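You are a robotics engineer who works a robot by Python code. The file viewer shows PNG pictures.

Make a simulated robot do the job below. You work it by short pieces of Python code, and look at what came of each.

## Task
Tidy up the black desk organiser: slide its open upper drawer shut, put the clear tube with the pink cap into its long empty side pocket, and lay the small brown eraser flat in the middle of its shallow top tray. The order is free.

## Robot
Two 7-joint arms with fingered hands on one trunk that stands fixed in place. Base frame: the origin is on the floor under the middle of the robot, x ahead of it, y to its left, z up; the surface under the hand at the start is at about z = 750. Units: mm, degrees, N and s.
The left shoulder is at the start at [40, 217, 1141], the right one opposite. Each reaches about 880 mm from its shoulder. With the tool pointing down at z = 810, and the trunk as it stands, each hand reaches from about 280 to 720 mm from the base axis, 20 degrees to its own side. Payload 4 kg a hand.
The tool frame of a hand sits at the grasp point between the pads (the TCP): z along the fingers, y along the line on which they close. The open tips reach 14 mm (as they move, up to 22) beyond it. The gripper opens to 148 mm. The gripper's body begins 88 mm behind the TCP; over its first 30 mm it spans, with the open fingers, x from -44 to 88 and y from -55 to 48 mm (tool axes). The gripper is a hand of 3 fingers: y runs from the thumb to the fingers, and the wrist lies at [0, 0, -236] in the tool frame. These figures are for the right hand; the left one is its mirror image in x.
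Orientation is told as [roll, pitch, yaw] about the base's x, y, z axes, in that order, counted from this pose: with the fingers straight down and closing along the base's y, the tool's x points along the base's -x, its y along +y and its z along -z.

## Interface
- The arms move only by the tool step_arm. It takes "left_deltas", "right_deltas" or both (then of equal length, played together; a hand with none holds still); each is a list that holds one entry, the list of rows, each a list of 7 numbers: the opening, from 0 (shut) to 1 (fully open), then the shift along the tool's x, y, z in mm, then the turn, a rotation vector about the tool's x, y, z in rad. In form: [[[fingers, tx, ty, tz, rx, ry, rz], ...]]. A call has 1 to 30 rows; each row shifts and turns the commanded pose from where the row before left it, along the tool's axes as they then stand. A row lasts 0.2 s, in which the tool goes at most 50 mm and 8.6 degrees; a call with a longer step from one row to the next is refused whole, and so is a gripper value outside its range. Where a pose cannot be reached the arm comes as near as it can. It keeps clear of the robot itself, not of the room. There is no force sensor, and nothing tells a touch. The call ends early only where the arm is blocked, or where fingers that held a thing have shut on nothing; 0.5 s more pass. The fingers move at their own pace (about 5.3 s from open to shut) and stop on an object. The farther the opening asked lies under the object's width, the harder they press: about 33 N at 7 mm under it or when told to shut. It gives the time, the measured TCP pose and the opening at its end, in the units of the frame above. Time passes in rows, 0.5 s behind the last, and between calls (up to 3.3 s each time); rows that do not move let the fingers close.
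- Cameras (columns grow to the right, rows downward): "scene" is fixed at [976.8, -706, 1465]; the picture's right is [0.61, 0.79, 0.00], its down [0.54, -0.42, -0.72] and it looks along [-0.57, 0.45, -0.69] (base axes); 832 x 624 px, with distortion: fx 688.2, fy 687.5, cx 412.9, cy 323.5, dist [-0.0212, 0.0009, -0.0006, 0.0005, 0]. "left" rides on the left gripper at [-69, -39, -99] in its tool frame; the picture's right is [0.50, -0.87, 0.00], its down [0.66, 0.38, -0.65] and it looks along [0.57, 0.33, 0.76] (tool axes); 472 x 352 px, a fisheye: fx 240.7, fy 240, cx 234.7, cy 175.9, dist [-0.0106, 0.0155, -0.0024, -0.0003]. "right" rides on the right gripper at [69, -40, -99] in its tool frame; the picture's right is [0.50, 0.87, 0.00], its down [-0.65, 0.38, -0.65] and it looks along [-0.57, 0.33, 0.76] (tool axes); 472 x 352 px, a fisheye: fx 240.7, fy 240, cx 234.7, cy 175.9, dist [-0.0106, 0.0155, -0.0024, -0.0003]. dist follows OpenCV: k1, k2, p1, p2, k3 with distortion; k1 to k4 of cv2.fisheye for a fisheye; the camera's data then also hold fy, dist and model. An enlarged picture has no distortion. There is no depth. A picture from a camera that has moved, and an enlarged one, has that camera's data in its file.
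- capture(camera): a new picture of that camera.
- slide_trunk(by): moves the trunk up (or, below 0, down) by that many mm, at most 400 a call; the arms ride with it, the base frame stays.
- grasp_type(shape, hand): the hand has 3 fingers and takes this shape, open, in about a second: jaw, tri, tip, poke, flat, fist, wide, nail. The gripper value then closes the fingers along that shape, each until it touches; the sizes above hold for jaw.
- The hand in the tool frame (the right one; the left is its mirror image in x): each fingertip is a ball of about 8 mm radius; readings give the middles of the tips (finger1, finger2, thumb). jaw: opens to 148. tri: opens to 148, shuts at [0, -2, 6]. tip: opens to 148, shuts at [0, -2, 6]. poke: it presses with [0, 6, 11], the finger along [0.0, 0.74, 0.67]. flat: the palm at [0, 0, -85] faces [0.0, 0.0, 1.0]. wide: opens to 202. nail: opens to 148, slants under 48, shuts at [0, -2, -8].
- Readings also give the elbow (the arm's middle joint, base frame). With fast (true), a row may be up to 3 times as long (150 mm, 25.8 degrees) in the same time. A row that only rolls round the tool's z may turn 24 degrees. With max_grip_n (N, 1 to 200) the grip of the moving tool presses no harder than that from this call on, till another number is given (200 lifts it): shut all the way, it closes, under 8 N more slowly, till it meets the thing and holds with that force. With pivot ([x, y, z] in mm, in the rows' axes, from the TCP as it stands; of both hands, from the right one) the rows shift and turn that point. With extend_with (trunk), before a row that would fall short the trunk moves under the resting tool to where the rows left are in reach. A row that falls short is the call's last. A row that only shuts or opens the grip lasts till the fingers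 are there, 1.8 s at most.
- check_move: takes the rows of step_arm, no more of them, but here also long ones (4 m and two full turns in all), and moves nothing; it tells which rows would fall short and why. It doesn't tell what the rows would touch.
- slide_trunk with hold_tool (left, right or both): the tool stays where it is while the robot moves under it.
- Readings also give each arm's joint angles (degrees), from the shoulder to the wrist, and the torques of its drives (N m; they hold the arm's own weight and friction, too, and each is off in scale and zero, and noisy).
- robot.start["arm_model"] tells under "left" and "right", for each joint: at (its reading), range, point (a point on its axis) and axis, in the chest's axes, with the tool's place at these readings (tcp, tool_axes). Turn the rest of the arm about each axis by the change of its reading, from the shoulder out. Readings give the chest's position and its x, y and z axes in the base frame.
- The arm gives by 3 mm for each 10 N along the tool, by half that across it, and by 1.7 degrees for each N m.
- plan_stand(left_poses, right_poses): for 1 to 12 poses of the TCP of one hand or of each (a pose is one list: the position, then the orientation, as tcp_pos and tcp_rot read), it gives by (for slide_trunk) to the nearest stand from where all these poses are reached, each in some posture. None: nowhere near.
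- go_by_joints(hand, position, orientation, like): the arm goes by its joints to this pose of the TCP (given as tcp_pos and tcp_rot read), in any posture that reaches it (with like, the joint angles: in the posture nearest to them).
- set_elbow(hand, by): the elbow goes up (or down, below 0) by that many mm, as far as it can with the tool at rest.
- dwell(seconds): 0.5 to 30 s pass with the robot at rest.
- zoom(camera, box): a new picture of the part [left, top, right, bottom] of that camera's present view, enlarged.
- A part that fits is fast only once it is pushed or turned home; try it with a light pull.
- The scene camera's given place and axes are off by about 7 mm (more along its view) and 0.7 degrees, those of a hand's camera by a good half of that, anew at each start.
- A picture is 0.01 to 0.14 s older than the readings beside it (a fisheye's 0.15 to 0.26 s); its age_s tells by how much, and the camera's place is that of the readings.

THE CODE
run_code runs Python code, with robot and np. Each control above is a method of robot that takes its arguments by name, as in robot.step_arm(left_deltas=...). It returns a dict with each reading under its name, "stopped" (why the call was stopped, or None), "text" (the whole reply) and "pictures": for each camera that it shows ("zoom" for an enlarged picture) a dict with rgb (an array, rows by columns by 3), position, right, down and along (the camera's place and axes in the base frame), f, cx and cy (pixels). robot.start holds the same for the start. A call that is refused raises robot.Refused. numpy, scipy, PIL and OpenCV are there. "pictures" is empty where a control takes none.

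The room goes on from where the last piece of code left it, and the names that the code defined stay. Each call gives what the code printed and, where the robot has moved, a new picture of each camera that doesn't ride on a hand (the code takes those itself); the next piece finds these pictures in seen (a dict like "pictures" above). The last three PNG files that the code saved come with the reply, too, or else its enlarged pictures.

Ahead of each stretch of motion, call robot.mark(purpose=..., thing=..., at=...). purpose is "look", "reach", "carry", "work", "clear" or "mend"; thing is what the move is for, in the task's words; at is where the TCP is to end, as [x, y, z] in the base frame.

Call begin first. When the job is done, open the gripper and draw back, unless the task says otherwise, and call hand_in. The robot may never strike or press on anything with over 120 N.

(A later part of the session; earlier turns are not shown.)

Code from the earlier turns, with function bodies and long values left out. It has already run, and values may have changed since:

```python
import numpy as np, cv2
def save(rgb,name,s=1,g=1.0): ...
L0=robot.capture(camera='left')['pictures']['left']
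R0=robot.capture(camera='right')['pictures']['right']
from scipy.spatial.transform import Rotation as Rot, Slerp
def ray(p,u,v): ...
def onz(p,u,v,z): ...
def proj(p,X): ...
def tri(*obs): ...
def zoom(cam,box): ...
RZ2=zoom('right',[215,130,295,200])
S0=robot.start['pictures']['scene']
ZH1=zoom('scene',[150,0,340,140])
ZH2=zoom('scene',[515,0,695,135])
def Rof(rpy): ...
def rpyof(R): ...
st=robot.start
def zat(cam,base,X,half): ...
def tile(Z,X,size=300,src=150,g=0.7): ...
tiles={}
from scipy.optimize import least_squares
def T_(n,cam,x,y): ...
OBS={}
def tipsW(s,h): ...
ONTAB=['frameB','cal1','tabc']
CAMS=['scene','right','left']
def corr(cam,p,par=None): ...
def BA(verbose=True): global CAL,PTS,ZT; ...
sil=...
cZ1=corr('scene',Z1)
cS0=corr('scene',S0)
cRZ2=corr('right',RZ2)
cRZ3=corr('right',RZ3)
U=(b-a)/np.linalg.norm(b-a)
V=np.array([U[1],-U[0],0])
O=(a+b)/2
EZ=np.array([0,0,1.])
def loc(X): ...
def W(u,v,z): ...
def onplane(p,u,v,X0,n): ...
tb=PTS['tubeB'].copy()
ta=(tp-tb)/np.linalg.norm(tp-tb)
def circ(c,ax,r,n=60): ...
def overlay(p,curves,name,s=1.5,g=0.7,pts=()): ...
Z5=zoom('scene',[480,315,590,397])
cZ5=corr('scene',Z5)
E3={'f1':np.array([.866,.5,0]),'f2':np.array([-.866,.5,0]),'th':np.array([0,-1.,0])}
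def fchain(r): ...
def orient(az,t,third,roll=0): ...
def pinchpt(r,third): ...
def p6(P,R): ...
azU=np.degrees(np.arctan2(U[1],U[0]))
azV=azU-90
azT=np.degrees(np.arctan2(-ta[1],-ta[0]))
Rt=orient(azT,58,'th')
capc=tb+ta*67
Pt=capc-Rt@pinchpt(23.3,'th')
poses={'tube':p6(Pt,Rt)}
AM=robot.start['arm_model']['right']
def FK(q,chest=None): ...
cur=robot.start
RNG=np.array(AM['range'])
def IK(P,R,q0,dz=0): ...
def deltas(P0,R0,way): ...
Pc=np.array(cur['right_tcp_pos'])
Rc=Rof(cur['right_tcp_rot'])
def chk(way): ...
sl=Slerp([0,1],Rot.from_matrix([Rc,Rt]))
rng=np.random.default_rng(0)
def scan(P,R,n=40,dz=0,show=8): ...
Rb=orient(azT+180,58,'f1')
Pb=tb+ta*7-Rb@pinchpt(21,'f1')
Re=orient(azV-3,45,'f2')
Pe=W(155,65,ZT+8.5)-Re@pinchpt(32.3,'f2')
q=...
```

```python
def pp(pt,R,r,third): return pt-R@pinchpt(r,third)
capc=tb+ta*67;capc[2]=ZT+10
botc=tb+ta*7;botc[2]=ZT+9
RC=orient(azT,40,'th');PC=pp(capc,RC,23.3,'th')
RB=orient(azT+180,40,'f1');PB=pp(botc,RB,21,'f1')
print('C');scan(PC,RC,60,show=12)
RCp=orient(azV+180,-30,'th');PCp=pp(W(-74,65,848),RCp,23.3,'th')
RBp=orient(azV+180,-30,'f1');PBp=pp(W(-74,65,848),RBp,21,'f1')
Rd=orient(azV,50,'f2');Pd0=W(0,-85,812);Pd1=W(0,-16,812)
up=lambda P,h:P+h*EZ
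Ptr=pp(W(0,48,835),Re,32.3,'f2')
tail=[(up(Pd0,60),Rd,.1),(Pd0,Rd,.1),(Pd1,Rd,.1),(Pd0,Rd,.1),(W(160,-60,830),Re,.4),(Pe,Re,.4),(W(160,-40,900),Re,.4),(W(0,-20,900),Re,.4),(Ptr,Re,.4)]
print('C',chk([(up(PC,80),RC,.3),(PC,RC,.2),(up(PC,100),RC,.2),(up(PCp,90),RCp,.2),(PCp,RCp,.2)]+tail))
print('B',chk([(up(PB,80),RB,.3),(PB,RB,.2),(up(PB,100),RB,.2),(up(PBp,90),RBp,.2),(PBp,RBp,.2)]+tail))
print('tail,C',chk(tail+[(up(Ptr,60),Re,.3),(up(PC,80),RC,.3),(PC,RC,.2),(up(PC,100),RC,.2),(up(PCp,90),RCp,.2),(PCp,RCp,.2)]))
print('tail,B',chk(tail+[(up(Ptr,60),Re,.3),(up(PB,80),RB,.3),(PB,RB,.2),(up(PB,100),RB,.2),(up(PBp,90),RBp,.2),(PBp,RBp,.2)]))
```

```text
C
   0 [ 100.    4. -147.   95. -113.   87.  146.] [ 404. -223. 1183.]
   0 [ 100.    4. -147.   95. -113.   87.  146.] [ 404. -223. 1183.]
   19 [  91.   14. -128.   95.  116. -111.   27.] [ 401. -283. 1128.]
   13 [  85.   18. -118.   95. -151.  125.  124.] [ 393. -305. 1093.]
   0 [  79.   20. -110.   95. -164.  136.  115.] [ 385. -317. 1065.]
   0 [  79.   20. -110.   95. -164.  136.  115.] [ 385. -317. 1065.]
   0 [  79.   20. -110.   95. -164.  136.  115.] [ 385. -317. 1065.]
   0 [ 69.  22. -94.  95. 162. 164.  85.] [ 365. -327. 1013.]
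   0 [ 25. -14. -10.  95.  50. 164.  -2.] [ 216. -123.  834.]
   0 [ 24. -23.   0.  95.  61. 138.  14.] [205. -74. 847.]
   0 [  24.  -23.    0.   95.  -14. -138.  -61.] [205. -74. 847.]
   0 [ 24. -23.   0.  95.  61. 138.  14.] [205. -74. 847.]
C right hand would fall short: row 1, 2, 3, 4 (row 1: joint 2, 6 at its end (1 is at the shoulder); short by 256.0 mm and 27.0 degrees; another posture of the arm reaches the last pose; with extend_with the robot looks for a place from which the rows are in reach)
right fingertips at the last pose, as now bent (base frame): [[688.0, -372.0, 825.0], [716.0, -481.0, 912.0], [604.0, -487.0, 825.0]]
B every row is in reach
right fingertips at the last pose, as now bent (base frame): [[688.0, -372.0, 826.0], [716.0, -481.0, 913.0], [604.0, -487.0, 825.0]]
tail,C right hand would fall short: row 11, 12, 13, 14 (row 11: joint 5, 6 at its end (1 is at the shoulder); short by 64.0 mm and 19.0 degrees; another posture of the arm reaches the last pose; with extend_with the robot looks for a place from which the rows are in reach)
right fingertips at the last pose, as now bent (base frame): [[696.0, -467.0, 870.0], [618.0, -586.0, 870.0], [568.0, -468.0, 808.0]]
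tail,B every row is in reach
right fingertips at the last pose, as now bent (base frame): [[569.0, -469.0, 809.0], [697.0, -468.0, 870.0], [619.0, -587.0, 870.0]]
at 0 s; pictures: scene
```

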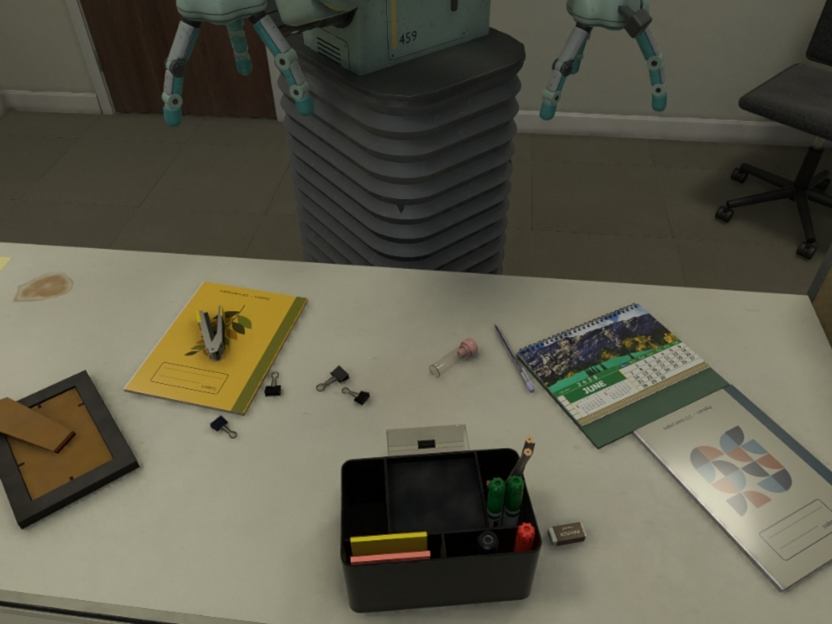

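```python
from scipy.interpolate import PchipInterpolator
from functools import lru_cache
@lru_cache(None)
def spheres(r):
    S=[];N=[]
    ch=fchain(r)
    for n,e in E3.items():
        for (a,b),(ra,rb),nm in zip(zip(ch[:-1],ch[1:]),((11,11),(10,9),(9,8)),('prox','mid','dist')):
            for s in np.linspace(0,1,9):
                p=a+(b-a)*s;S.append(list(p[0]*e+p[1]*EZ)+[ra+(rb-ra)*s]);N.append(n+'_'+nm)
    for z in (-100,-112,-124,-140,-160,-190,-236):
        for a in np.linspace(0,2*np.pi,24,endpoint=False):
            S.append([38*np.cos(a),38*np.sin(a),z,12]);N.append('palm')
    c=np.array([69,-40,-99.]);al=np.array([-.57,.33,.76])
    for s in (0,10,20): S.append(list(c-al*s)+[15]);N.append('cam')
    return np.array(S),N
BOX={'wallL':(-98.6,-96.3,0,128,749,837.8),'front':(-98,98,0,2,749,837.8),'mid':(-51.4,51.4,0,97,749,826.5),'divL':(-51.4,-48.6,0,97,749,837.8),'right':(48.6,98.6,0,128,749,837.8),'back':(-98,98,95,128,749,837.8),'yellow':(-90,-13,97.5,104,749,845),'pink':(-89,-12,120,131,749,855),'drawer':(-47,47.5,-50,0,789,822)}
CAPS={'g1':((59,70,760),(59.3,71.7,872),9.5),'g2':((78,70,760),(78,71.3,872),9.5),'bk':((43,115,760),(43.5,118.5,848),10),'rd':((82,111,760),(82.4,111.5,850),9.5),'pa':((60,6,755),(86.8,66.3,920),4.5),'pb':((70,6,755),(90,55.3,925),4.5),'pr':((85,6,755),(97.4,51.5,914),4.5),'ps':((57,6,755),(57,52.7,851),4.5)}
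def clear(P,R,r,extra=None,skip=()):
    S,N=spheres(round(float(r),1))
    if extra is not None: S=np.vstack([S,extra]);N=N+['held']*len(extra)
    X=P+S[:,:3]@R.T;L=np.stack([(X-O)@U,(X-O)@V,X[:,2]],1);out={}
    def put(k,d):
        d=d-S[:,3];i=d.argmin();out[k]=(round(float(d[i]),1),N[i])
    put('table',X[:,2]-ZT)
    for k,b in BOX.items():
        lo=np.array(b[0::2]);hi=np.array(b[1::2]);put(k,np.linalg.norm(np.maximum(0,np.maximum(lo-L,L-hi)),axis=1))
    for k,(a,b,rr) in CAPS.items():
        a=np.array(a,float);b=np.array(b,float);s=np.clip((L-a)@(b-a)/((b-a)@(b-a)),0,1);put(k,np.linalg.norm(L-a-np.outer(s,b-a),axis=1)-rr)
    return {k:v for k,v in out.items() if k not in skip}
def clearpath(way,extra=None,skip=(),lim=25):
    best={}
    for i,(P,R,g) in enumerate(way):
        for k,v in clear(P,R,8+74*g,extra,skip).items():
            if k not in best or v[0]<best[k][0]: best[k]=v+(i,)
    return {k:v for k,v in sorted(best.items(),key=lambda kv:kv[1][0]) if v[0]<lim}
def G(r): return (r-8)/74
def now(): return np.array(cur['right_tcp_pos']),Rof(cur['right_tcp_rot'])
def path(keys,g0,start=None):
    "keys: (row, P, R, g); smooth, starts and ends at rest"
    P0,R0=start if start else now()
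    ts=[0]+[k[0] for k in keys]
    Y=[np.concatenate([P0,np.zeros(3)])]+[np.concatenate([k[1],Rot.from_matrix(k[2]@R0.T).as_rotvec()]) for k in keys]
    f=PchipInterpolator([-1]+ts+[ts[-1]+1],[Y[0]]+Y+[Y[-1]])
    gs=[g0]+[k[3] for k in keys]
    return [(f(i)[:3],Rot.from_rotvec(f(i)[3:]).as_matrix()@R0,float(np.interp(i,ts,gs))) for i in range(1,ts[-1]+1)]
def test(way,**kw):
    rows=np.array(deltas(*now(),way))
    print('rows',len(rows),'max step',np.linalg.norm(rows[:,1:4],axis=1).max().round(1),np.degrees(np.linalg.norm(rows[:,4:],axis=1).max()).round(1))
    print(robot.check_move(right_deltas=[rows.tolist()])['text'].split('\n')[0]);print(clearpath(way,**kw))
def go(way,**kw):
    global cur
    cur=robot.step_arm(right_deltas=[deltas(*now(),way)],**kw)
    P,R=now()
    print('stopped',cur['stopped'],'| err',(P-way[-1][0]).round(1),np.degrees(Rot.from_matrix(R@way[-1][1].T).as_rotvec()).round(2))
    for k in ('right_tcp_pos','right_tcp_rot','right_grip_width','right_fingertips','right_joint angles','right_joint torques','right_elbow','chest position'): print(k,cur[k])
    print('tips',tipsW(cur,'right').round(1).tolist())
RB=orient(azT+180,46,'f1')
botc=tb+ta*7;botc[2]=ZT+9.3
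pre=botc-ta*12+EZ*42
w1=path([(20,pp(pre,RB,32,'f1'),RB,G(32))],1.0)
w1=[(P,R,G(32)) for P,R,g in w1]
test(w1)
print(clear(pp(botc,RB,24.5,'f1'),RB,24.5)['table'], w1[-1][0])
```

```text
rows 20 max step 28.9 5.4
every row is in reach
{}
(1.3, 'th_dist') [ 476.17875641 -290.6658022   820.34204291]
at 0 s; pictures: scene
```

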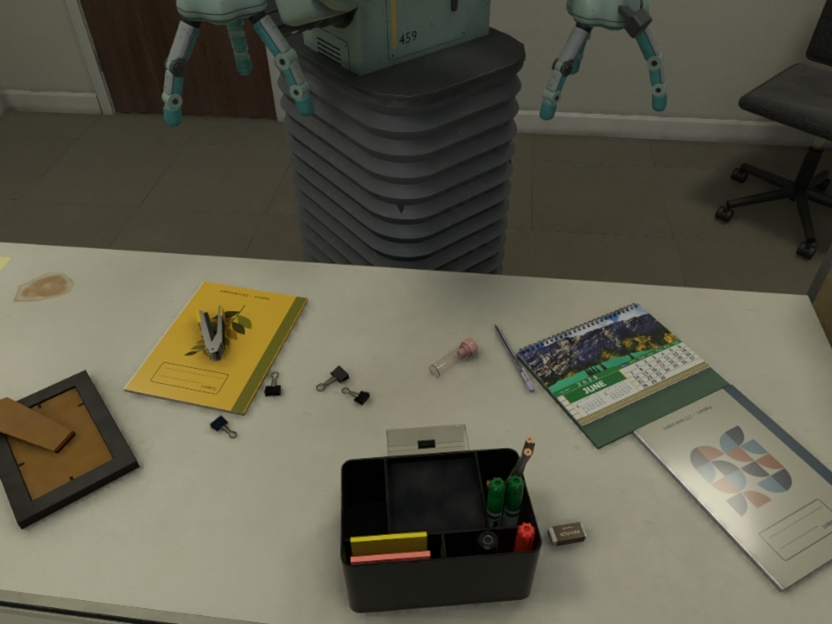

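```python
robot.mark(purpose='reach',thing='clear tube with the pink cap',at=[float(x) for x in pp(botc,RB,22,'f1')])
go(w1)
R1=robot.capture(camera='right')['pictures']['right'];cR1=corr('right',R1)
def tubecurves(b,a): return [circ(b,a,10.2),circ(b+a*62,a,12.2),circ(b+a*72,a,12.2),circ(b+a*76,a,9)]
Z6=zat('right',cR1,tb+ta*30,75);cZ6=corr('right',Z6)
Z7=zat('scene',cS0,tb+ta*10+EZ*45,60);cZ7=corr('scene',Z7)
s1=cur
overlay(cZ6,tubecurves(tb,ta),'a.png',2,pts=tipsW(cur,'right'));overlay(cZ7,tubecurves(tb,ta),'b.png',1.5,pts=tipsW(cur,'right'));
```

```text
stopped None | err [-1.2  0.7  3.2] [-0.12  0.08 -0.02]
right_tcp_pos [475.0, -290.0, 823.5]
right_tcp_rot [27.2, 38.5, -46.8]
right_grip_width 49.2
right_fingertips [[28.5, 16.7, 5.7], [-26.6, 16.1, 5.6], [-0.3, -31.8, 6.8]]
right_joint angles [86.5, -4.5, 114.1, 82.9, 39.1, 144.1, 9.8]
right_joint torques [20.47, 1.42, -6.76, -0.42, 0.05, 0.03, -0.21]
right_elbow [405.7, -214.8, 1108.3]
chest position [6.9, -0.9, 1139.6]
tips [[473.6, -263.0, 843.2], [502.6, -294.7, 808.8], [448.0, -298.1, 807.2]]
at 5 s; pictures: scene, a.png, b.png
```

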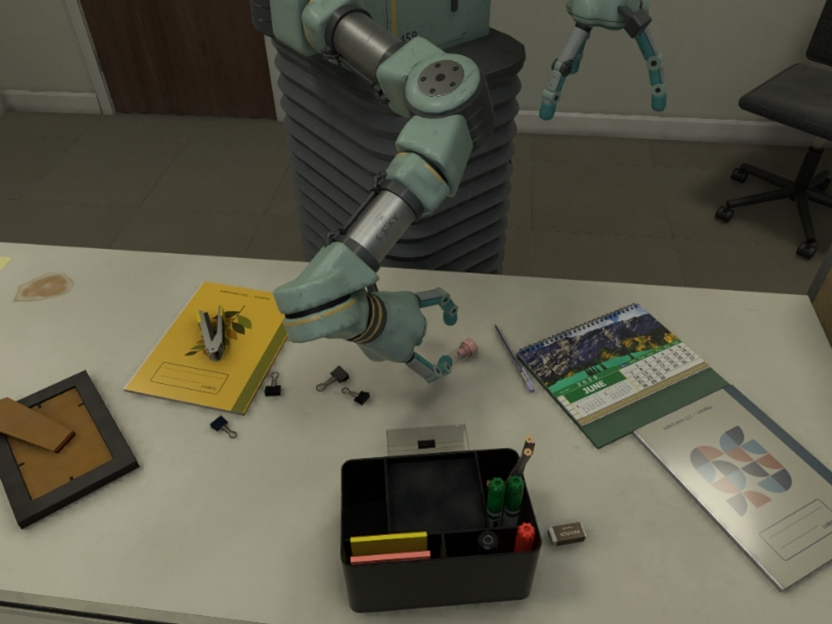

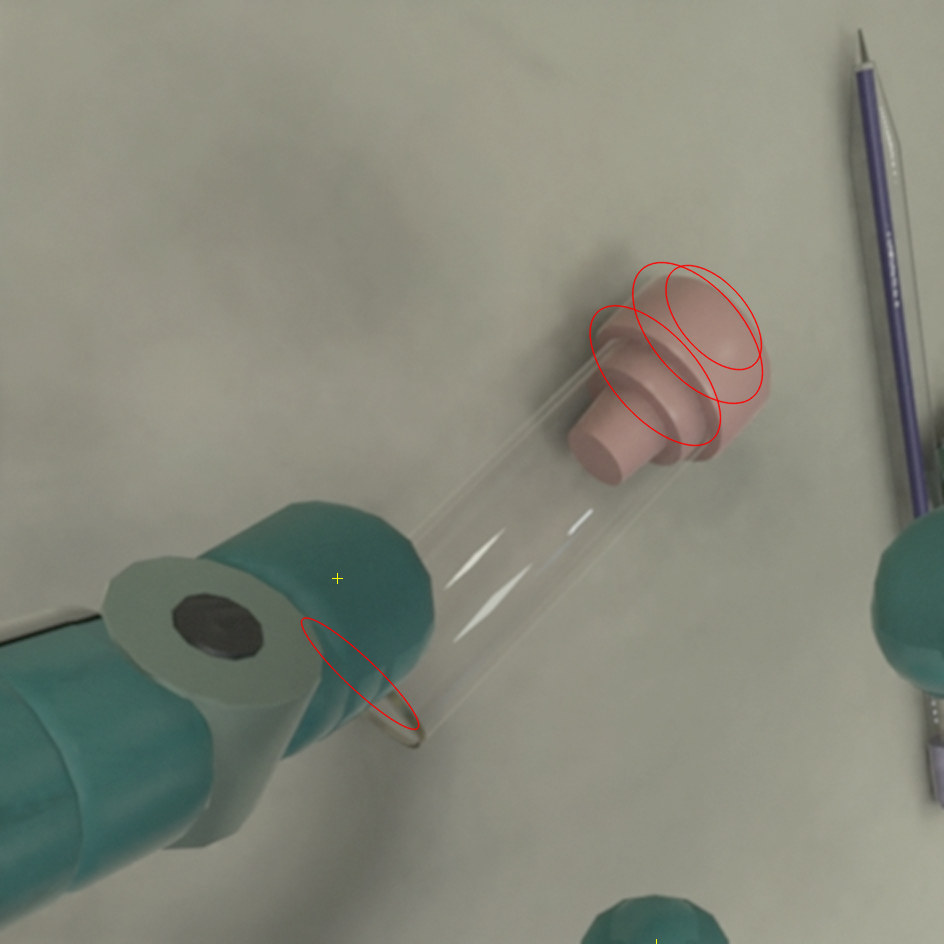

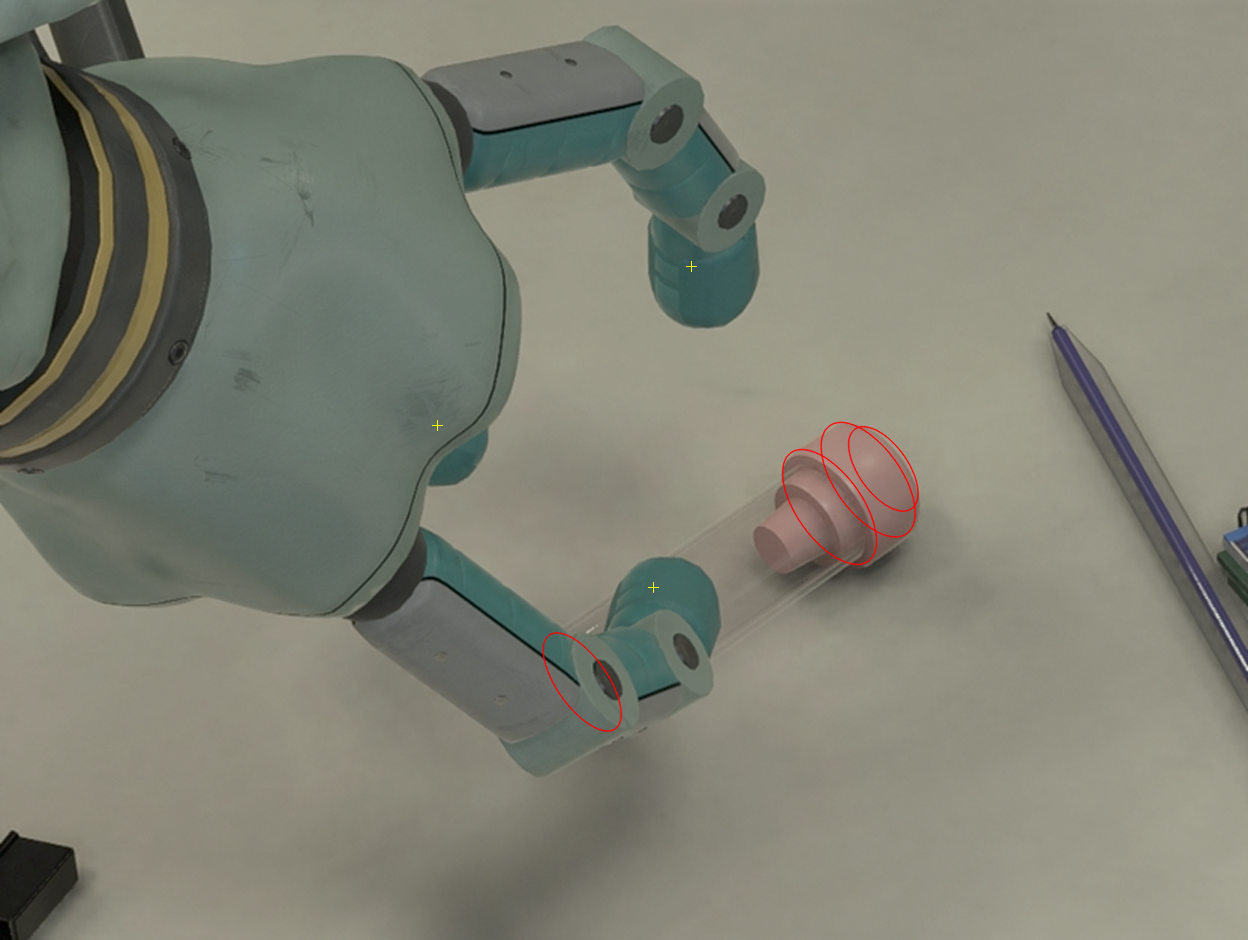

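```python
c=robot.capture(camera='right')
print(c.keys());print(c['text'])
print(R1['position'],c['pictures']['right']['position'])
Pn,Rn=now();print('cam from reading',Pn+Rn@np.array([69,-40,-99.]))
R_=Rof(st['right_tcp_rot']);print('cam in tool at start',R_.T@(R0['position']-st['right_tcp_pos']))
```

```text
dict_keys(['stopped', 'text', 'taken', 'pictures'])
taken
[ 410.4 -338.   920.4] [ 410.4 -338.   920.4]
cam from reading [ 408.84352799 -337.62763123  921.05475363]
cam in tool at start [  69.97564825  -41.17547923 -100.50631105]
at 5 s; pictures: none, as the robot has not moved
```

```python
c=robot.check_move(right_deltas=[[[G(32),0,0,0,0,0,0]]])
print({k:v for k,v in c.items() if k!='pictures'})
print(cur['text']);print({k:(v['position'],v['age_s']) for k,v in cur['pictures'].items()})
def camtool(p):
    A=np.stack([p['right'],p['down'],p['along']],1);A0=np.stack([R0['right'],R0['down'],R0['along']],1)
    R=Rot.from_matrix(A@A0.T@Rof(st['right_tcp_rot'])).as_matrix()
    return R
print(rpyof(camtool(R1)),rpyof(RB))
Pn=np.array([477.4,-289.6,821.7])
for nm,pts in (('f1',[(435,135),(635,95),(712,192),(704,272)]),('f2',[(375,570),(565,705),(655,672),(665,612)])):
    rad=E3[nm];n=Rn@np.cross(rad,[0,0,1])
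    for u,v in pts:
        X=Rn.T@(onplane(cZ7,u/1.5,v/1.5,Pn,n)-Pn);print(nm,round(X@rad,1),round(X[2],1))
```

```text
{'stopped': None, 'text': 'every row is in reach\nright fingertips at the last pose, as now bent (base frame): [[474.0, -263.0, 842.0], [503.0, -295.0, 808.0], [448.0, -299.0, 808.0]]', 'every row is in reach': '', 'right fingertips at the last pose, as now bent (base frame)': [[474.0, -263.0, 842.0], [503.0, -295.0, 808.0], [448.0, -299.0, 808.0]]}
time_s: 5.3
left_tcp_pos: [452.1, -12.6, 1079.5]
left_tcp_rot: [0.1, 0.0, 0.1]
left_grip_width: 147.9
left_shape: jaw
left_fingertips: [[-71.0, 40.8, 6.0], [70.9, 41.2, 6.6], [0.2, -82.2, 6.2]]
left_joint angles: [109.3, 10.7, -83.7, 90.7, -113.7, 123.2, -50.0]
left_joint torques: [17.13, 0.71, 5.98, 0.81, 0.2, -0.06, 0.14]
left_elbow: [381.8, 255.1, 1265.1]
right_tcp_pos: [475.0, -290.0, 823.5]
right_tcp_rot: [27.2, 38.5, -46.8]
right_grip_width: 49.2
right_shape: jaw
right_fingertips: [[28.5, 16.7, 5.7], [-26.6, 16.1, 5.6], [-0.3, -31.8, 6.8]]
right_joint angles: [86.5, -4.5, 114.1, 82.9, 39.1, 144.1, 9.8]
right_joint torques: [20.47, 1.42, -6.76, -0.42, 0.05, 0.03, -0.21]
right_elbow: [405.7, -214.8, 1108.3]
right joints allow a turn about the tool's z of: [170.0, -210.0]
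trunk travel left (down, up): [-312.0, 194.0]
chest position: [6.9, -0.9, 1139.6]
chest axes: [[1.0, 0.0, -0.005], [0.0, 1.0, 0.0008], [0.005, -0.0008, 1.0]]
{}
[ 27.22619386  38.60282356 -46.7366876 ] [ 27.37406141  38.53275749 -46.67082036]
f1 40.3 -85.3
f1 58.2 -42.4
f1 47.9 -6.4
f1 34.5 5.0
f2 38.9 -86.9
f2 56.3 -41.7
f2 45.6 -6.2
f2 32.6 5.8
at 5 s; pictures: scene
```

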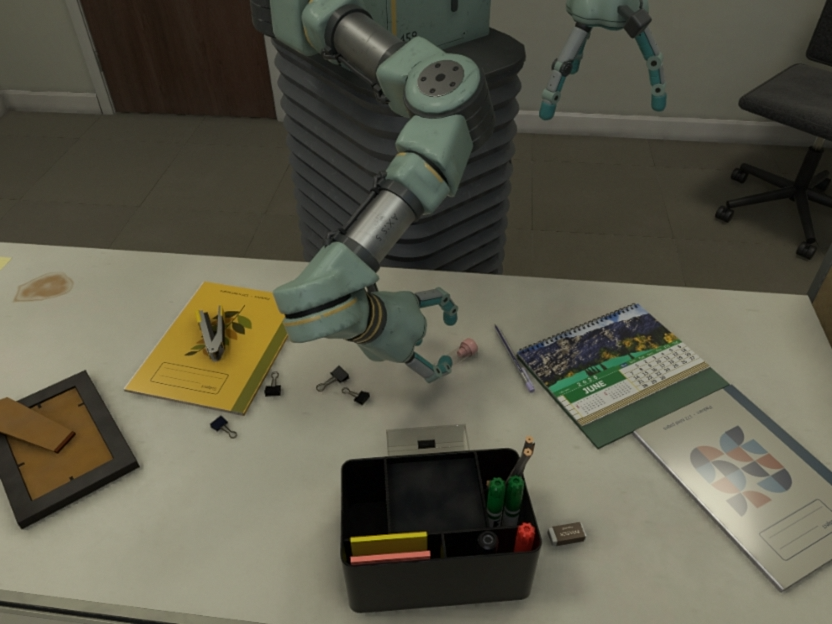

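```python
save(R1['rgb'],'a.png',2,0.8)
Z8=zoom('right',[135,85,335,285]);save(Z8['rgb'],'b.png',2,0.7)
```

```text
at 5 s; pictures: a.png, b.png
```

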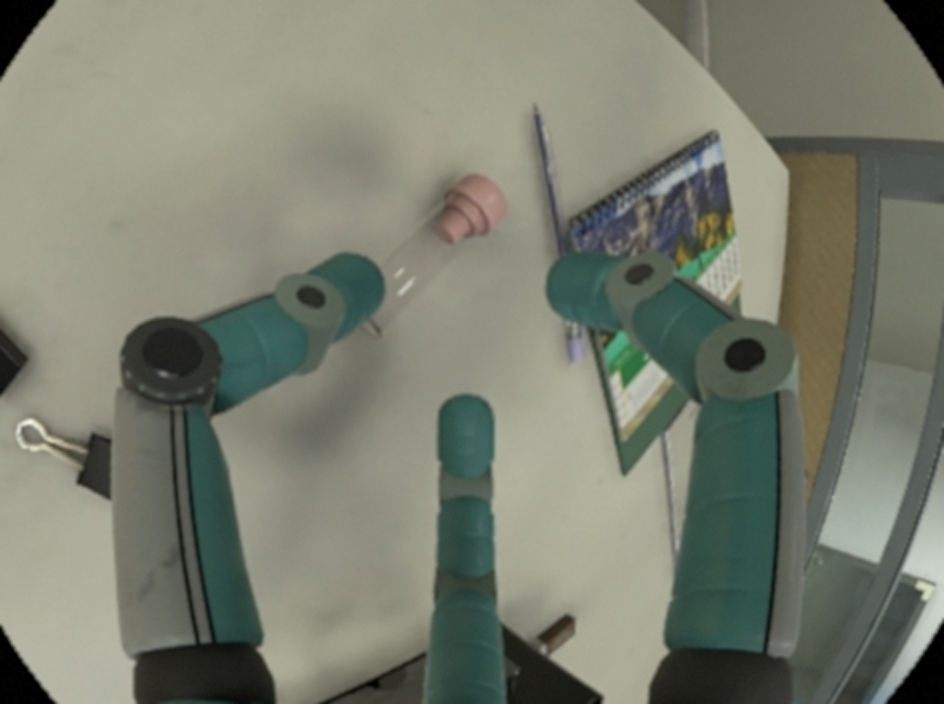

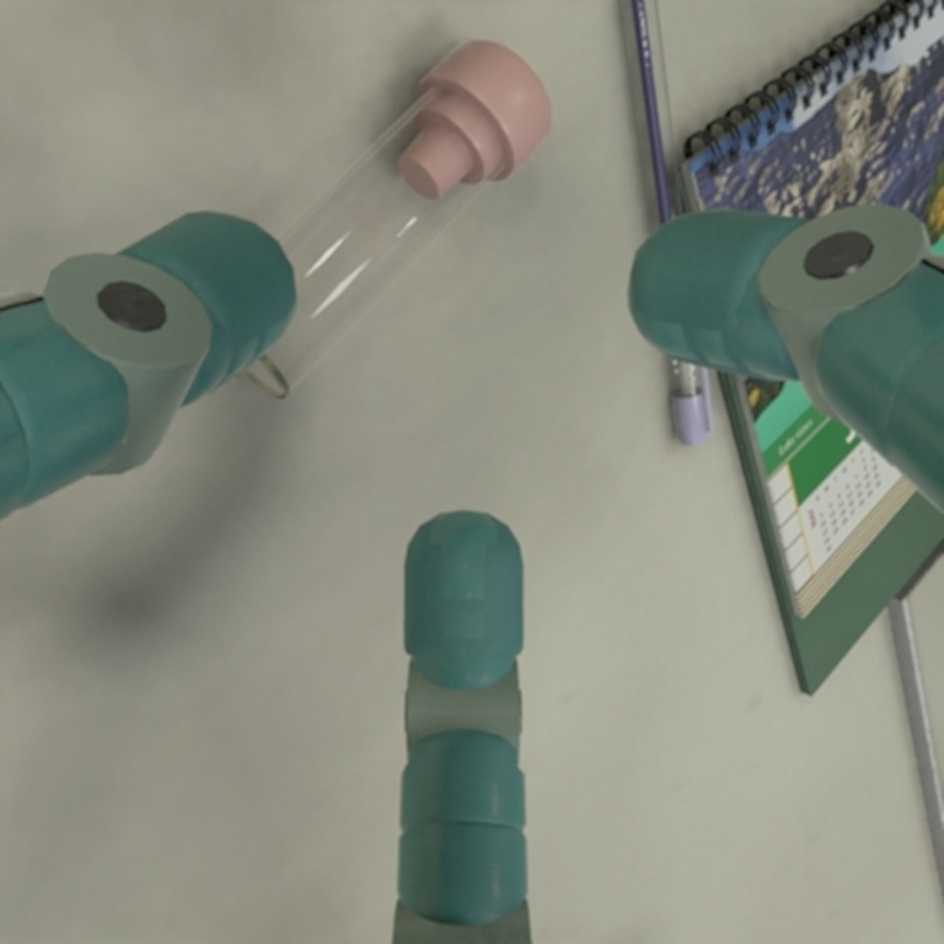

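```python
STN={'r0':('right',st),'l0':('left',st),'r1':('right',s1)}
MNOM={'right':np.array([69,-40,-99.]),'left':np.array([-69,-39,-99.])}
def axesof(p): return Rot.from_matrix(np.stack([p['right'],p['down'],p['along']],1)).as_matrix()
ANOM={'right':Rof(st['right_tcp_rot']).T@axesof(R0),'left':Rof(st['left_tcp_rot']).T@axesof(L0)}
AS=axesof(S0)
def cdir(p,u,v):
    d=ray(p,u,v)[1];c=np.linalg.solve(np.stack([p['right'],p['down'],p['along']],1),d);return c/np.linalg.norm(c)
mp={'scene':'scene','right':'r0','left':'l0'}
OB={n:[(mp[c],cdir(p,u,v)) for c,p,u,v in l] for n,l in OBS.items()}
def add(n,view,p,u,v,s=1): OB.setdefault(n,[]).append((view,cdir(p,u/s,v/s)))
TIP=[] # (station, tip index, view, dir, radius)
def addtip(stn,i,view,p,pts,s=1,rad=0):
    for u,v in pts: TIP.append((stn,i,view,cdir(p,u/s,v/s),rad))
for i,q in enumerate([(621,456),(1023,720),(155,782)]): addtip('r0',i,'scene',ZH1,[q],1.5)
for i,q in enumerate([(995,724),(399,476),(222,785)]): addtip('l0',i,'scene',ZH2,[q],1.5)
for (h,i),pts in sil.items():
    addtip(mp[h],i,mp[h],tiles['tip%d'%i,h][0],[T_('tip%d'%i,h,x,y)[2:] for x,y in pts],1,8.2)
addtip('r1',0,'scene',Z7,[(704,272)],1.5);addtip('r1',1,'scene',Z7,[(665,612)],1.5)
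addtip('r1',2,'scene',Z7,[(488,432),(475,468),(440,485)],1.5,8.2)
addtip('r1',2,'r1',Z8,[(210,211),(250,222),(280,245),(297,292),(282,336)],2,8.2)
addtip('r1',0,'r1',Z8,[(715,210),(675,218),(645,243),(629,293),(645,336)],2,8.2)
addtip('r1',1,'r1',Z8,[(464,511),(420,528),(405,570),(508,527),(523,570)],2,8.2)
add('pen','r1',Z6,860,30,2);add('plug','r1',Z6,596,456,2);add('cal1','r1',Z8,804,692,2)
add('calc','scene',Z5,420,430,1.5);add('calc','r0',RZ2,562,676,2);add('calc','r1',Z8,687,162,2)
add('tabc','r1',R1,789,171,2)
SOL={}
def stpose(k,sol=None):
    sol=sol or SOL;h,s=STN[k];d=sol.get(k,np.zeros(6))
    return np.array(s[h+'_tcp_pos'])+d[:3],Rot.from_rotvec(np.radians(d[3:])).as_matrix()@Rof(s[h+'_tcp_rot'])
def vpose(view,sol=None):
    sol=sol or SOL
    if view=='scene':
        d=sol.get('scene',np.zeros(6));return S0['position']+AS@d[:3],AS@Rot.from_rotvec(np.radians(d[3:])).as_matrix()
    h=STN[view][0];P,R=stpose(view,sol);d=sol.get(h,np.zeros(6))
    return P+R@(MNOM[h]+ANOM[h]@d[:3]),R@ANOM[h]@Rot.from_rotvec(np.radians(d[3:])).as_matrix()
def fix(view,p):
    o,A=vpose(view);q=dict(p);q['position']=o;q['right'],q['down'],q['along']=A.T;return q
def sttips(k):
    P,R=stpose(k);h,s=STN[k];return P+np.array(s[h+'_fingertips'])@R.T
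def BA2(verbose=()):
    global SOL,PTS,ZT
    keys=['scene','right','left']+list(STN);names=list(OB)
    def init(n):
        A=np.zeros((3,3));b=np.zeros(3)
        for v,c in OB[n]:
            o,B=vpose(v);d=B@c;M=np.eye(3)-np.outer(d,d);A+=M;b+=M@o
        return np.linalg.solve(A,b)
    x0=np.concatenate([SOL.get(k,np.zeros(6)) for k in keys]+[[ZT]]+[init(n) for n in names]);K=6*len(keys)
    def res(x,rep=False):
        sol={k:x[6*i:6*i+6] for i,k in enumerate(keys)};r=[]
        for k in keys:
            sg=np.array([4,4,8,.45,.45,.45])*(1 if k=='scene' else .6) if k in CAMS else np.array([1.3,1.3,1.3,.15,.15,.15])
            r+=list(sol[k]/sg)
        zt=x[K];r.append((zt-750)/4)
        VP={v:vpose(v,sol) for v in ['scene']+list(STN)};SP={k:stpose(k,sol) for k in STN}
        for n,X in zip(names,x[K+1:].reshape(-1,3)):
            e=[]
            for v,c in OB[n]:
                o,B=VP[v];y=B.T@(X-o);w=y-c*(y@c);r+=list(w/(0.3+0.0005*(y@c)));e.append((v,round(float(np.linalg.norm(w)),1)))
            if n in ONTAB: r.append((X[2]-zt)/0.6)
            if rep and (n in verbose or max(a[1] for a in e)>1.2): print(n,X.round(1),e)
        es=[]
        for k,i,v,c,rad in TIP:
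            h,s=STN[k];X=SP[k][0]+SP[k][1]@np.array(s[h+'_fingertips'][i]);o,B=VP[v];y=B.T@(X-o);w=y-c*(y@c)
            if rad: r.append((np.linalg.norm(w)-rad)/1.0);es.append(abs(r[-1]))
            else: r+=list(w/0.8);es.append(np.linalg.norm(w))
        if rep: print('tip resid max/mean',np.max(es).round(2),np.mean(es).round(2))
        return np.array(r)
    x=least_squares(res,x0,loss='soft_l1',f_scale=2).x
    SOL={k:x[6*i:6*i+6] for i,k in enumerate(keys)};ZT=x[K];PTS=dict(zip(names,x[K+1:].reshape(-1,3)))
    res(x,True);print({k:v.round(2).tolist() for k,v in SOL.items()},'ZT',ZT.round(2))
BA2(verbose=('tubeB','plug','pen','cal1','calc','divR'))
tb=PTS['tubeB'].copy();tp=PTS['plug'].copy();ta=(tp-tb)/np.linalg.norm(tp-tb);print(ta)
print('true pose',stpose('r1')[0].round(1),'target',w1[-1][0].round(1))
overlay(fix('r1',Z6),tubecurves(tb,ta),'a.png',2,pts=sttips('r1'));
```

```text
cal1 [ 700.8 -207.5  751.8] [('scene', 0.3), ('r0', 0.4), ('r1', 0.3)]
pen [ 452.3 -153.5  754.7] [('scene', 0.3), ('r0', 0.2), ('l0', 0.2), ('r1', 0.2)]
tubeB [ 475.2 -288.1  760.4] [('scene', 0.2), ('r0', 0.1)]
plug [ 472.4 -241.   762.1] [('scene', 0.5), ('r0', 0.3), ('r1', 0.0)]
divR [ 650.5 -375.4  839.3] [('scene', 0.2), ('r0', 0.2)]
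calc [ 518.3 -171.2  757. ] [('scene', 0.0), ('r0', 0.5), ('r1', 0.2)]
tip resid max/mean 2.06 0.49
{'scene': [-2.96, 0.47, 5.82, 0.37, -0.29, 0.53], 'right': [1.27, -3.83, 3.63, 0.27, -0.02, 0.01], 'left': [1.14, 2.26, -4.47, 0.21, 0.14, 0.11], 'r0': [-0.12, 0.76, -0.04, -0.01, -0.05, 0.06], 'l0': [-0.1, -1.28, 0.8, -0.04, -0.03, 0.04], 'r1': [0.47, 0.63, -0.78, 0.05, 0.06, -0.01]} ZT 751.54
[-0.06069956  0.99745991  0.03727315]
true pose [ 475.5 -289.4  822.7] target [ 476.2 -290.7  820.3]
at 5 s; pictures: a.png
```

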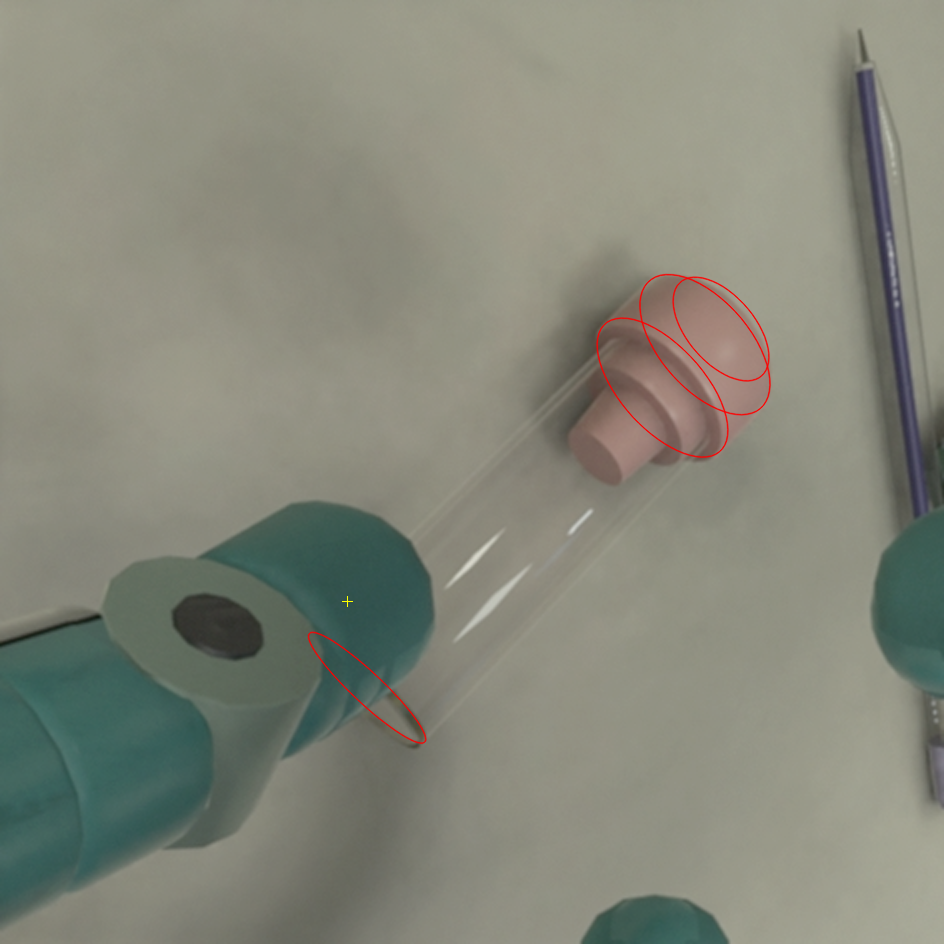

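```python
@lru_cache(None)
def fchain(r):
    def ch(x):
        an=np.radians([x[0],x[0]-x[1],x[0]-1.7*x[1]]);p=[np.array([38.,-88])]
        for L,a in zip((50.5,34.5,20.2),an): p.append(p[-1]+L*np.array([np.sin(a),np.cos(a)]))
        return np.array(p)
    return ch(least_squares(lambda x:ch(x)[-1]-[r,6],[20,35]).x)
spheres.cache_clear()
print(fchain(32.6).round(1).tolist(),fchain(21).round(1).tolist())
ZT=750.9
azT=np.degrees(np.arctan2(-ta[1],-ta[0]));RB=orient(azT+180,46,'f1')
botc=tb+ta*7.5+np.array([0.3,0,0]);botc[2]=760.0
OFF=stpose('r1')[0]-now()[0]
def now(): return np.array(cur['right_tcp_pos'])+OFF,Rof(cur['right_tcp_rot'])
Pa=pp(botc,RB,24.5,'f1');Pg=pp(botc,RB,21.5,'f1')
w2=[(P,R,G(25.5)) for P,R,g in path([(7,Pa,RB,0)],0)]
w2+=[(Pa,RB,G(25.5)),((Pa+Pg)/2,RB,G(18)),(Pg,RB,G(18)),(Pg,RB,G(18)),(Pg,RB,G(18))]
test(w2)
go(w2,max_grip_n=12)
s2=cur;STN['r2']=('right',s2)
Z9=zoom('right',[135,85,335,285]);Z10=zat('scene',cS0,tb+ta*10+EZ*25,55)
SOL['r2']=SOL['r1'].copy()
overlay(fix('r2',Z9),tubecurves(tb,ta),'a.png',2,pts=sttips('r2'));overlay(fix('scene',Z10),tubecurves(tb,ta),'b.png',1.5,pts=sttips('r2'));
```

```text
[[38.0, -88.0], [57.1, -41.3], [46.9, -8.3], [32.6, 6.0]] [[38.0, -88.0], [49.9, -38.9], [36.3, -7.2], [21.0, 6.0]]
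rows 12 max step 10.9 0.0
every row is in reach
{'table': (0.7, 'th_dist', 6)}
stopped None | err [ 1.1  0.7 -0.3] [-0.12  0.08  0.09]
right_tcp_pos [475.5, -277.4, 772.4]
right_tcp_rot [27.2, 38.5, -46.8]
right_grip_width 20.5
right_fingertips [[12.6, 7.5, 3.8], [-14.9, 9.4, 5.9], [-0.1, -18.8, 5.1]]
right_joint angles [80.4, -5.0, 114.8, 79.2, 48.6, 139.4, 14.7]
right_joint torques [19.98, 1.97, -7.08, -0.12, 0.15, 0.07, -0.2]
right_elbow [401.7, -211.0, 1065.2]
chest position [6.9, -0.9, 1140.1]
tips [[474.9, -264.5, 780.3], [491.1, -277.9, 762.4], [459.5, -281.3, 762.1]]
at 9 s; pictures: scene, a.png, b.png
```

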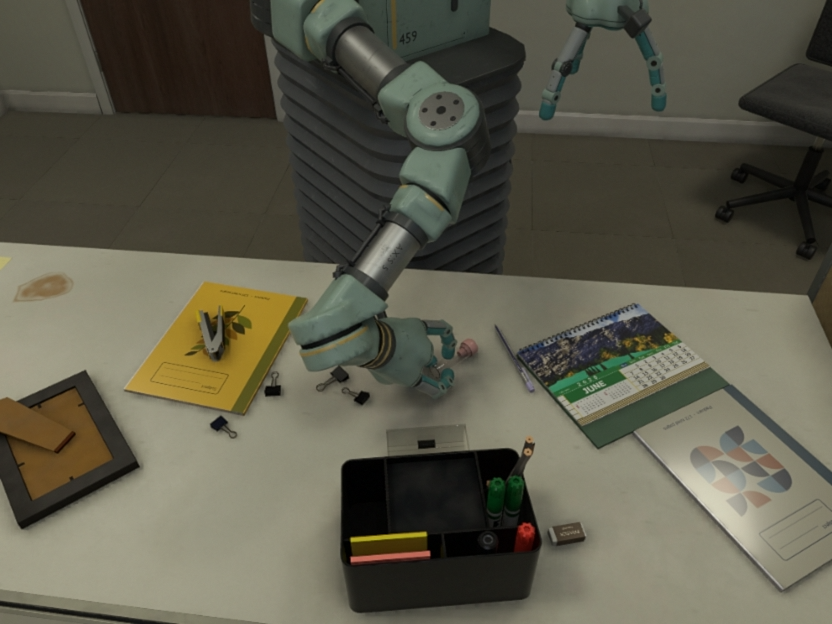

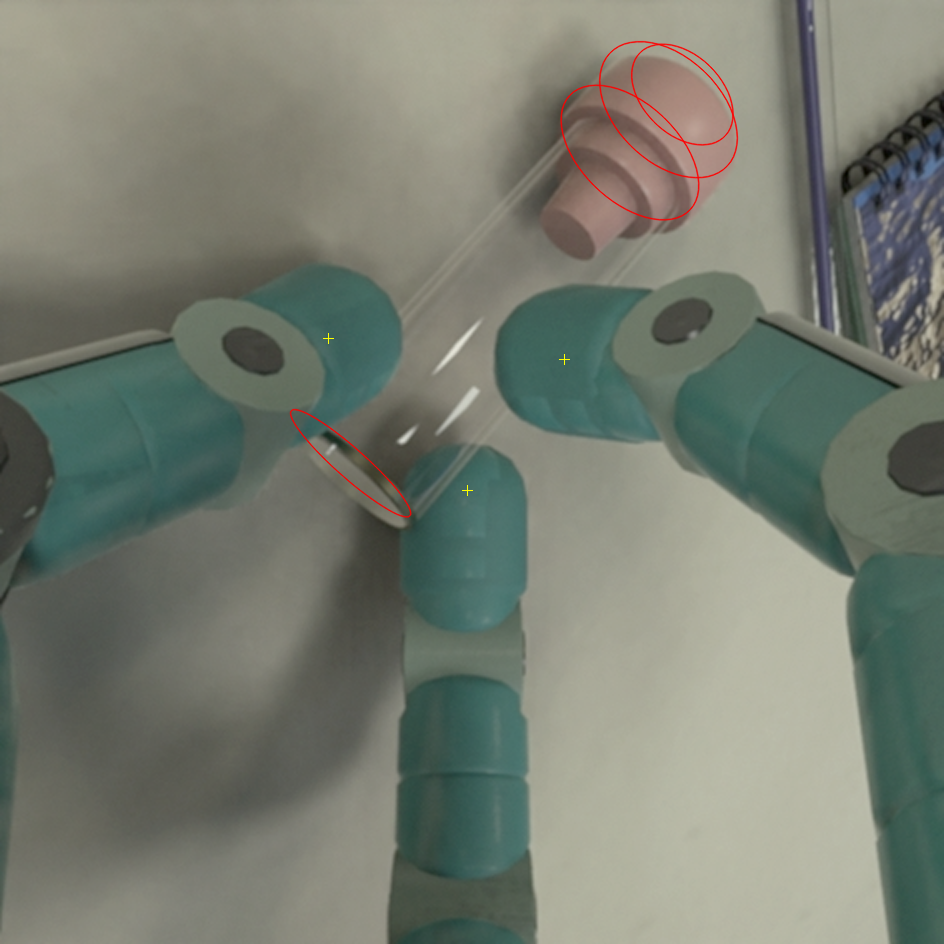

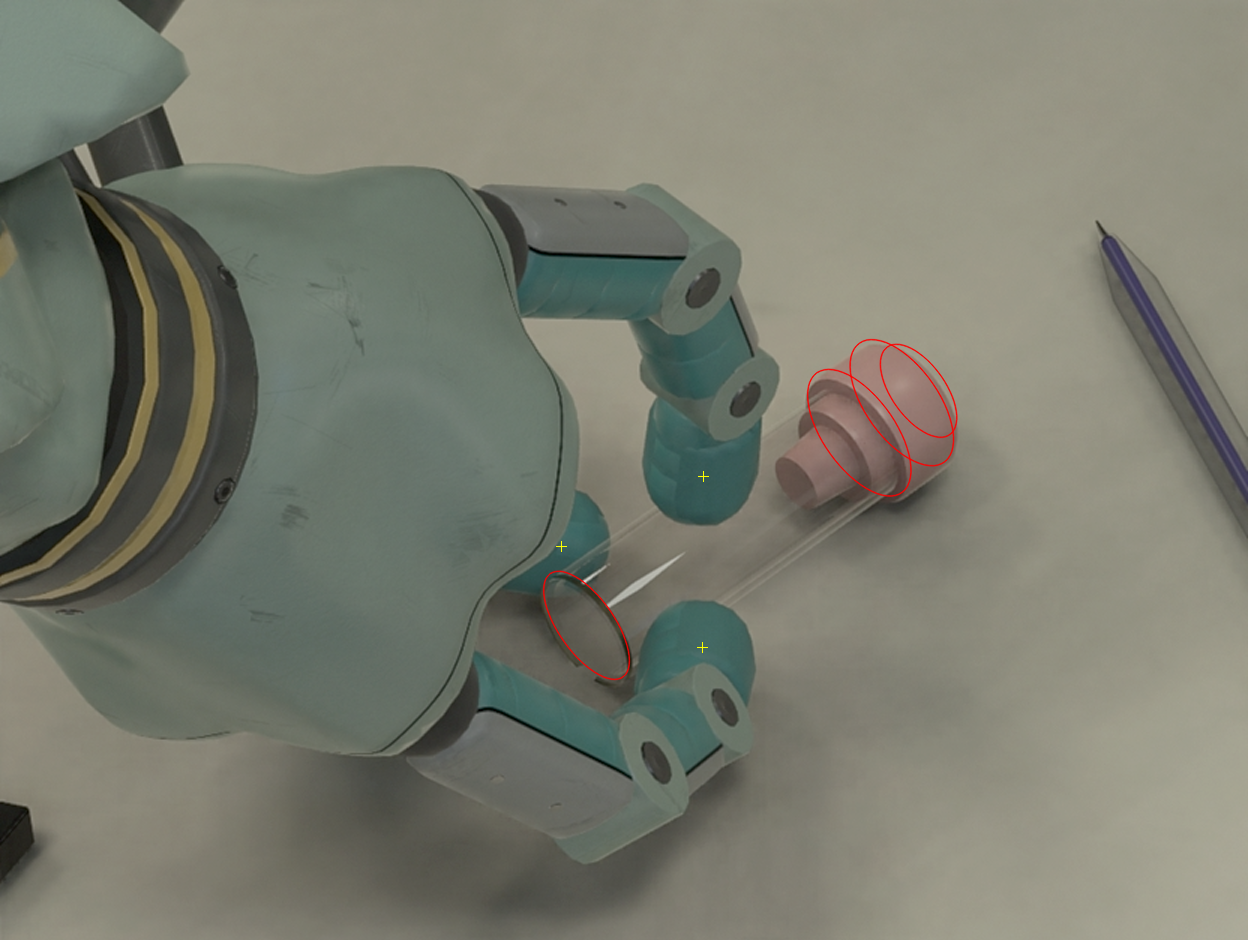

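```python
RBp=orient(azV+180,-30,'f1');PBp=pp(W(-74,65,849),RBp,19,'f1')
robot.mark(purpose='carry',thing='clear tube with the pink cap',at=[float(x) for x in PBp])
P0,R_0=now()
go([(P0+EZ*h,R_0,G(18)) for h in (3,9,17,25,30)])
s3=cur;STN['r3']=('right',s3);SOL['r3']=SOL['r1'].copy()
Z11=zoom('right',[135,85,335,285]);Z12=zat('scene',cS0,tb+ta*20+EZ*35,55)
overlay(fix('r3',Z11),tubecurves(tb+EZ*30,ta),'a.png',2,pts=sttips('r3'));overlay(fix('scene',Z12),tubecurves(tb+EZ*30,ta),'b.png',1.5,pts=sttips('r3'));
```

```text
stopped None | err [-1.7 -0.1  0.5] [ 0.52 -0.26 -0.14]
right_tcp_pos [473.8, -277.5, 802.9]
right_tcp_rot [27.9, 38.7, -46.5]
right_grip_width 20.4
right_fingertips [[8.7, 5.9, 2.3], [-14.4, 9.9, 5.3], [-0.1, -16.2, 5.0]]
right_joint angles [85.0, -5.1, 116.2, 82.6, 43.9, 139.9, 12.9]
right_joint torques [21.22, 1.64, -6.91, -1.0, 0.06, 0.14, -0.18]
right_elbow [402.3, -213.5, 1098.6]
chest position [7.0, -0.9, 1140.1]
tips [[474.0, -268.6, 808.9], [489.7, -277.9, 793.9], [460.0, -280.4, 793.5]]
at 11 s; pictures: scene, a.png, b.png
```

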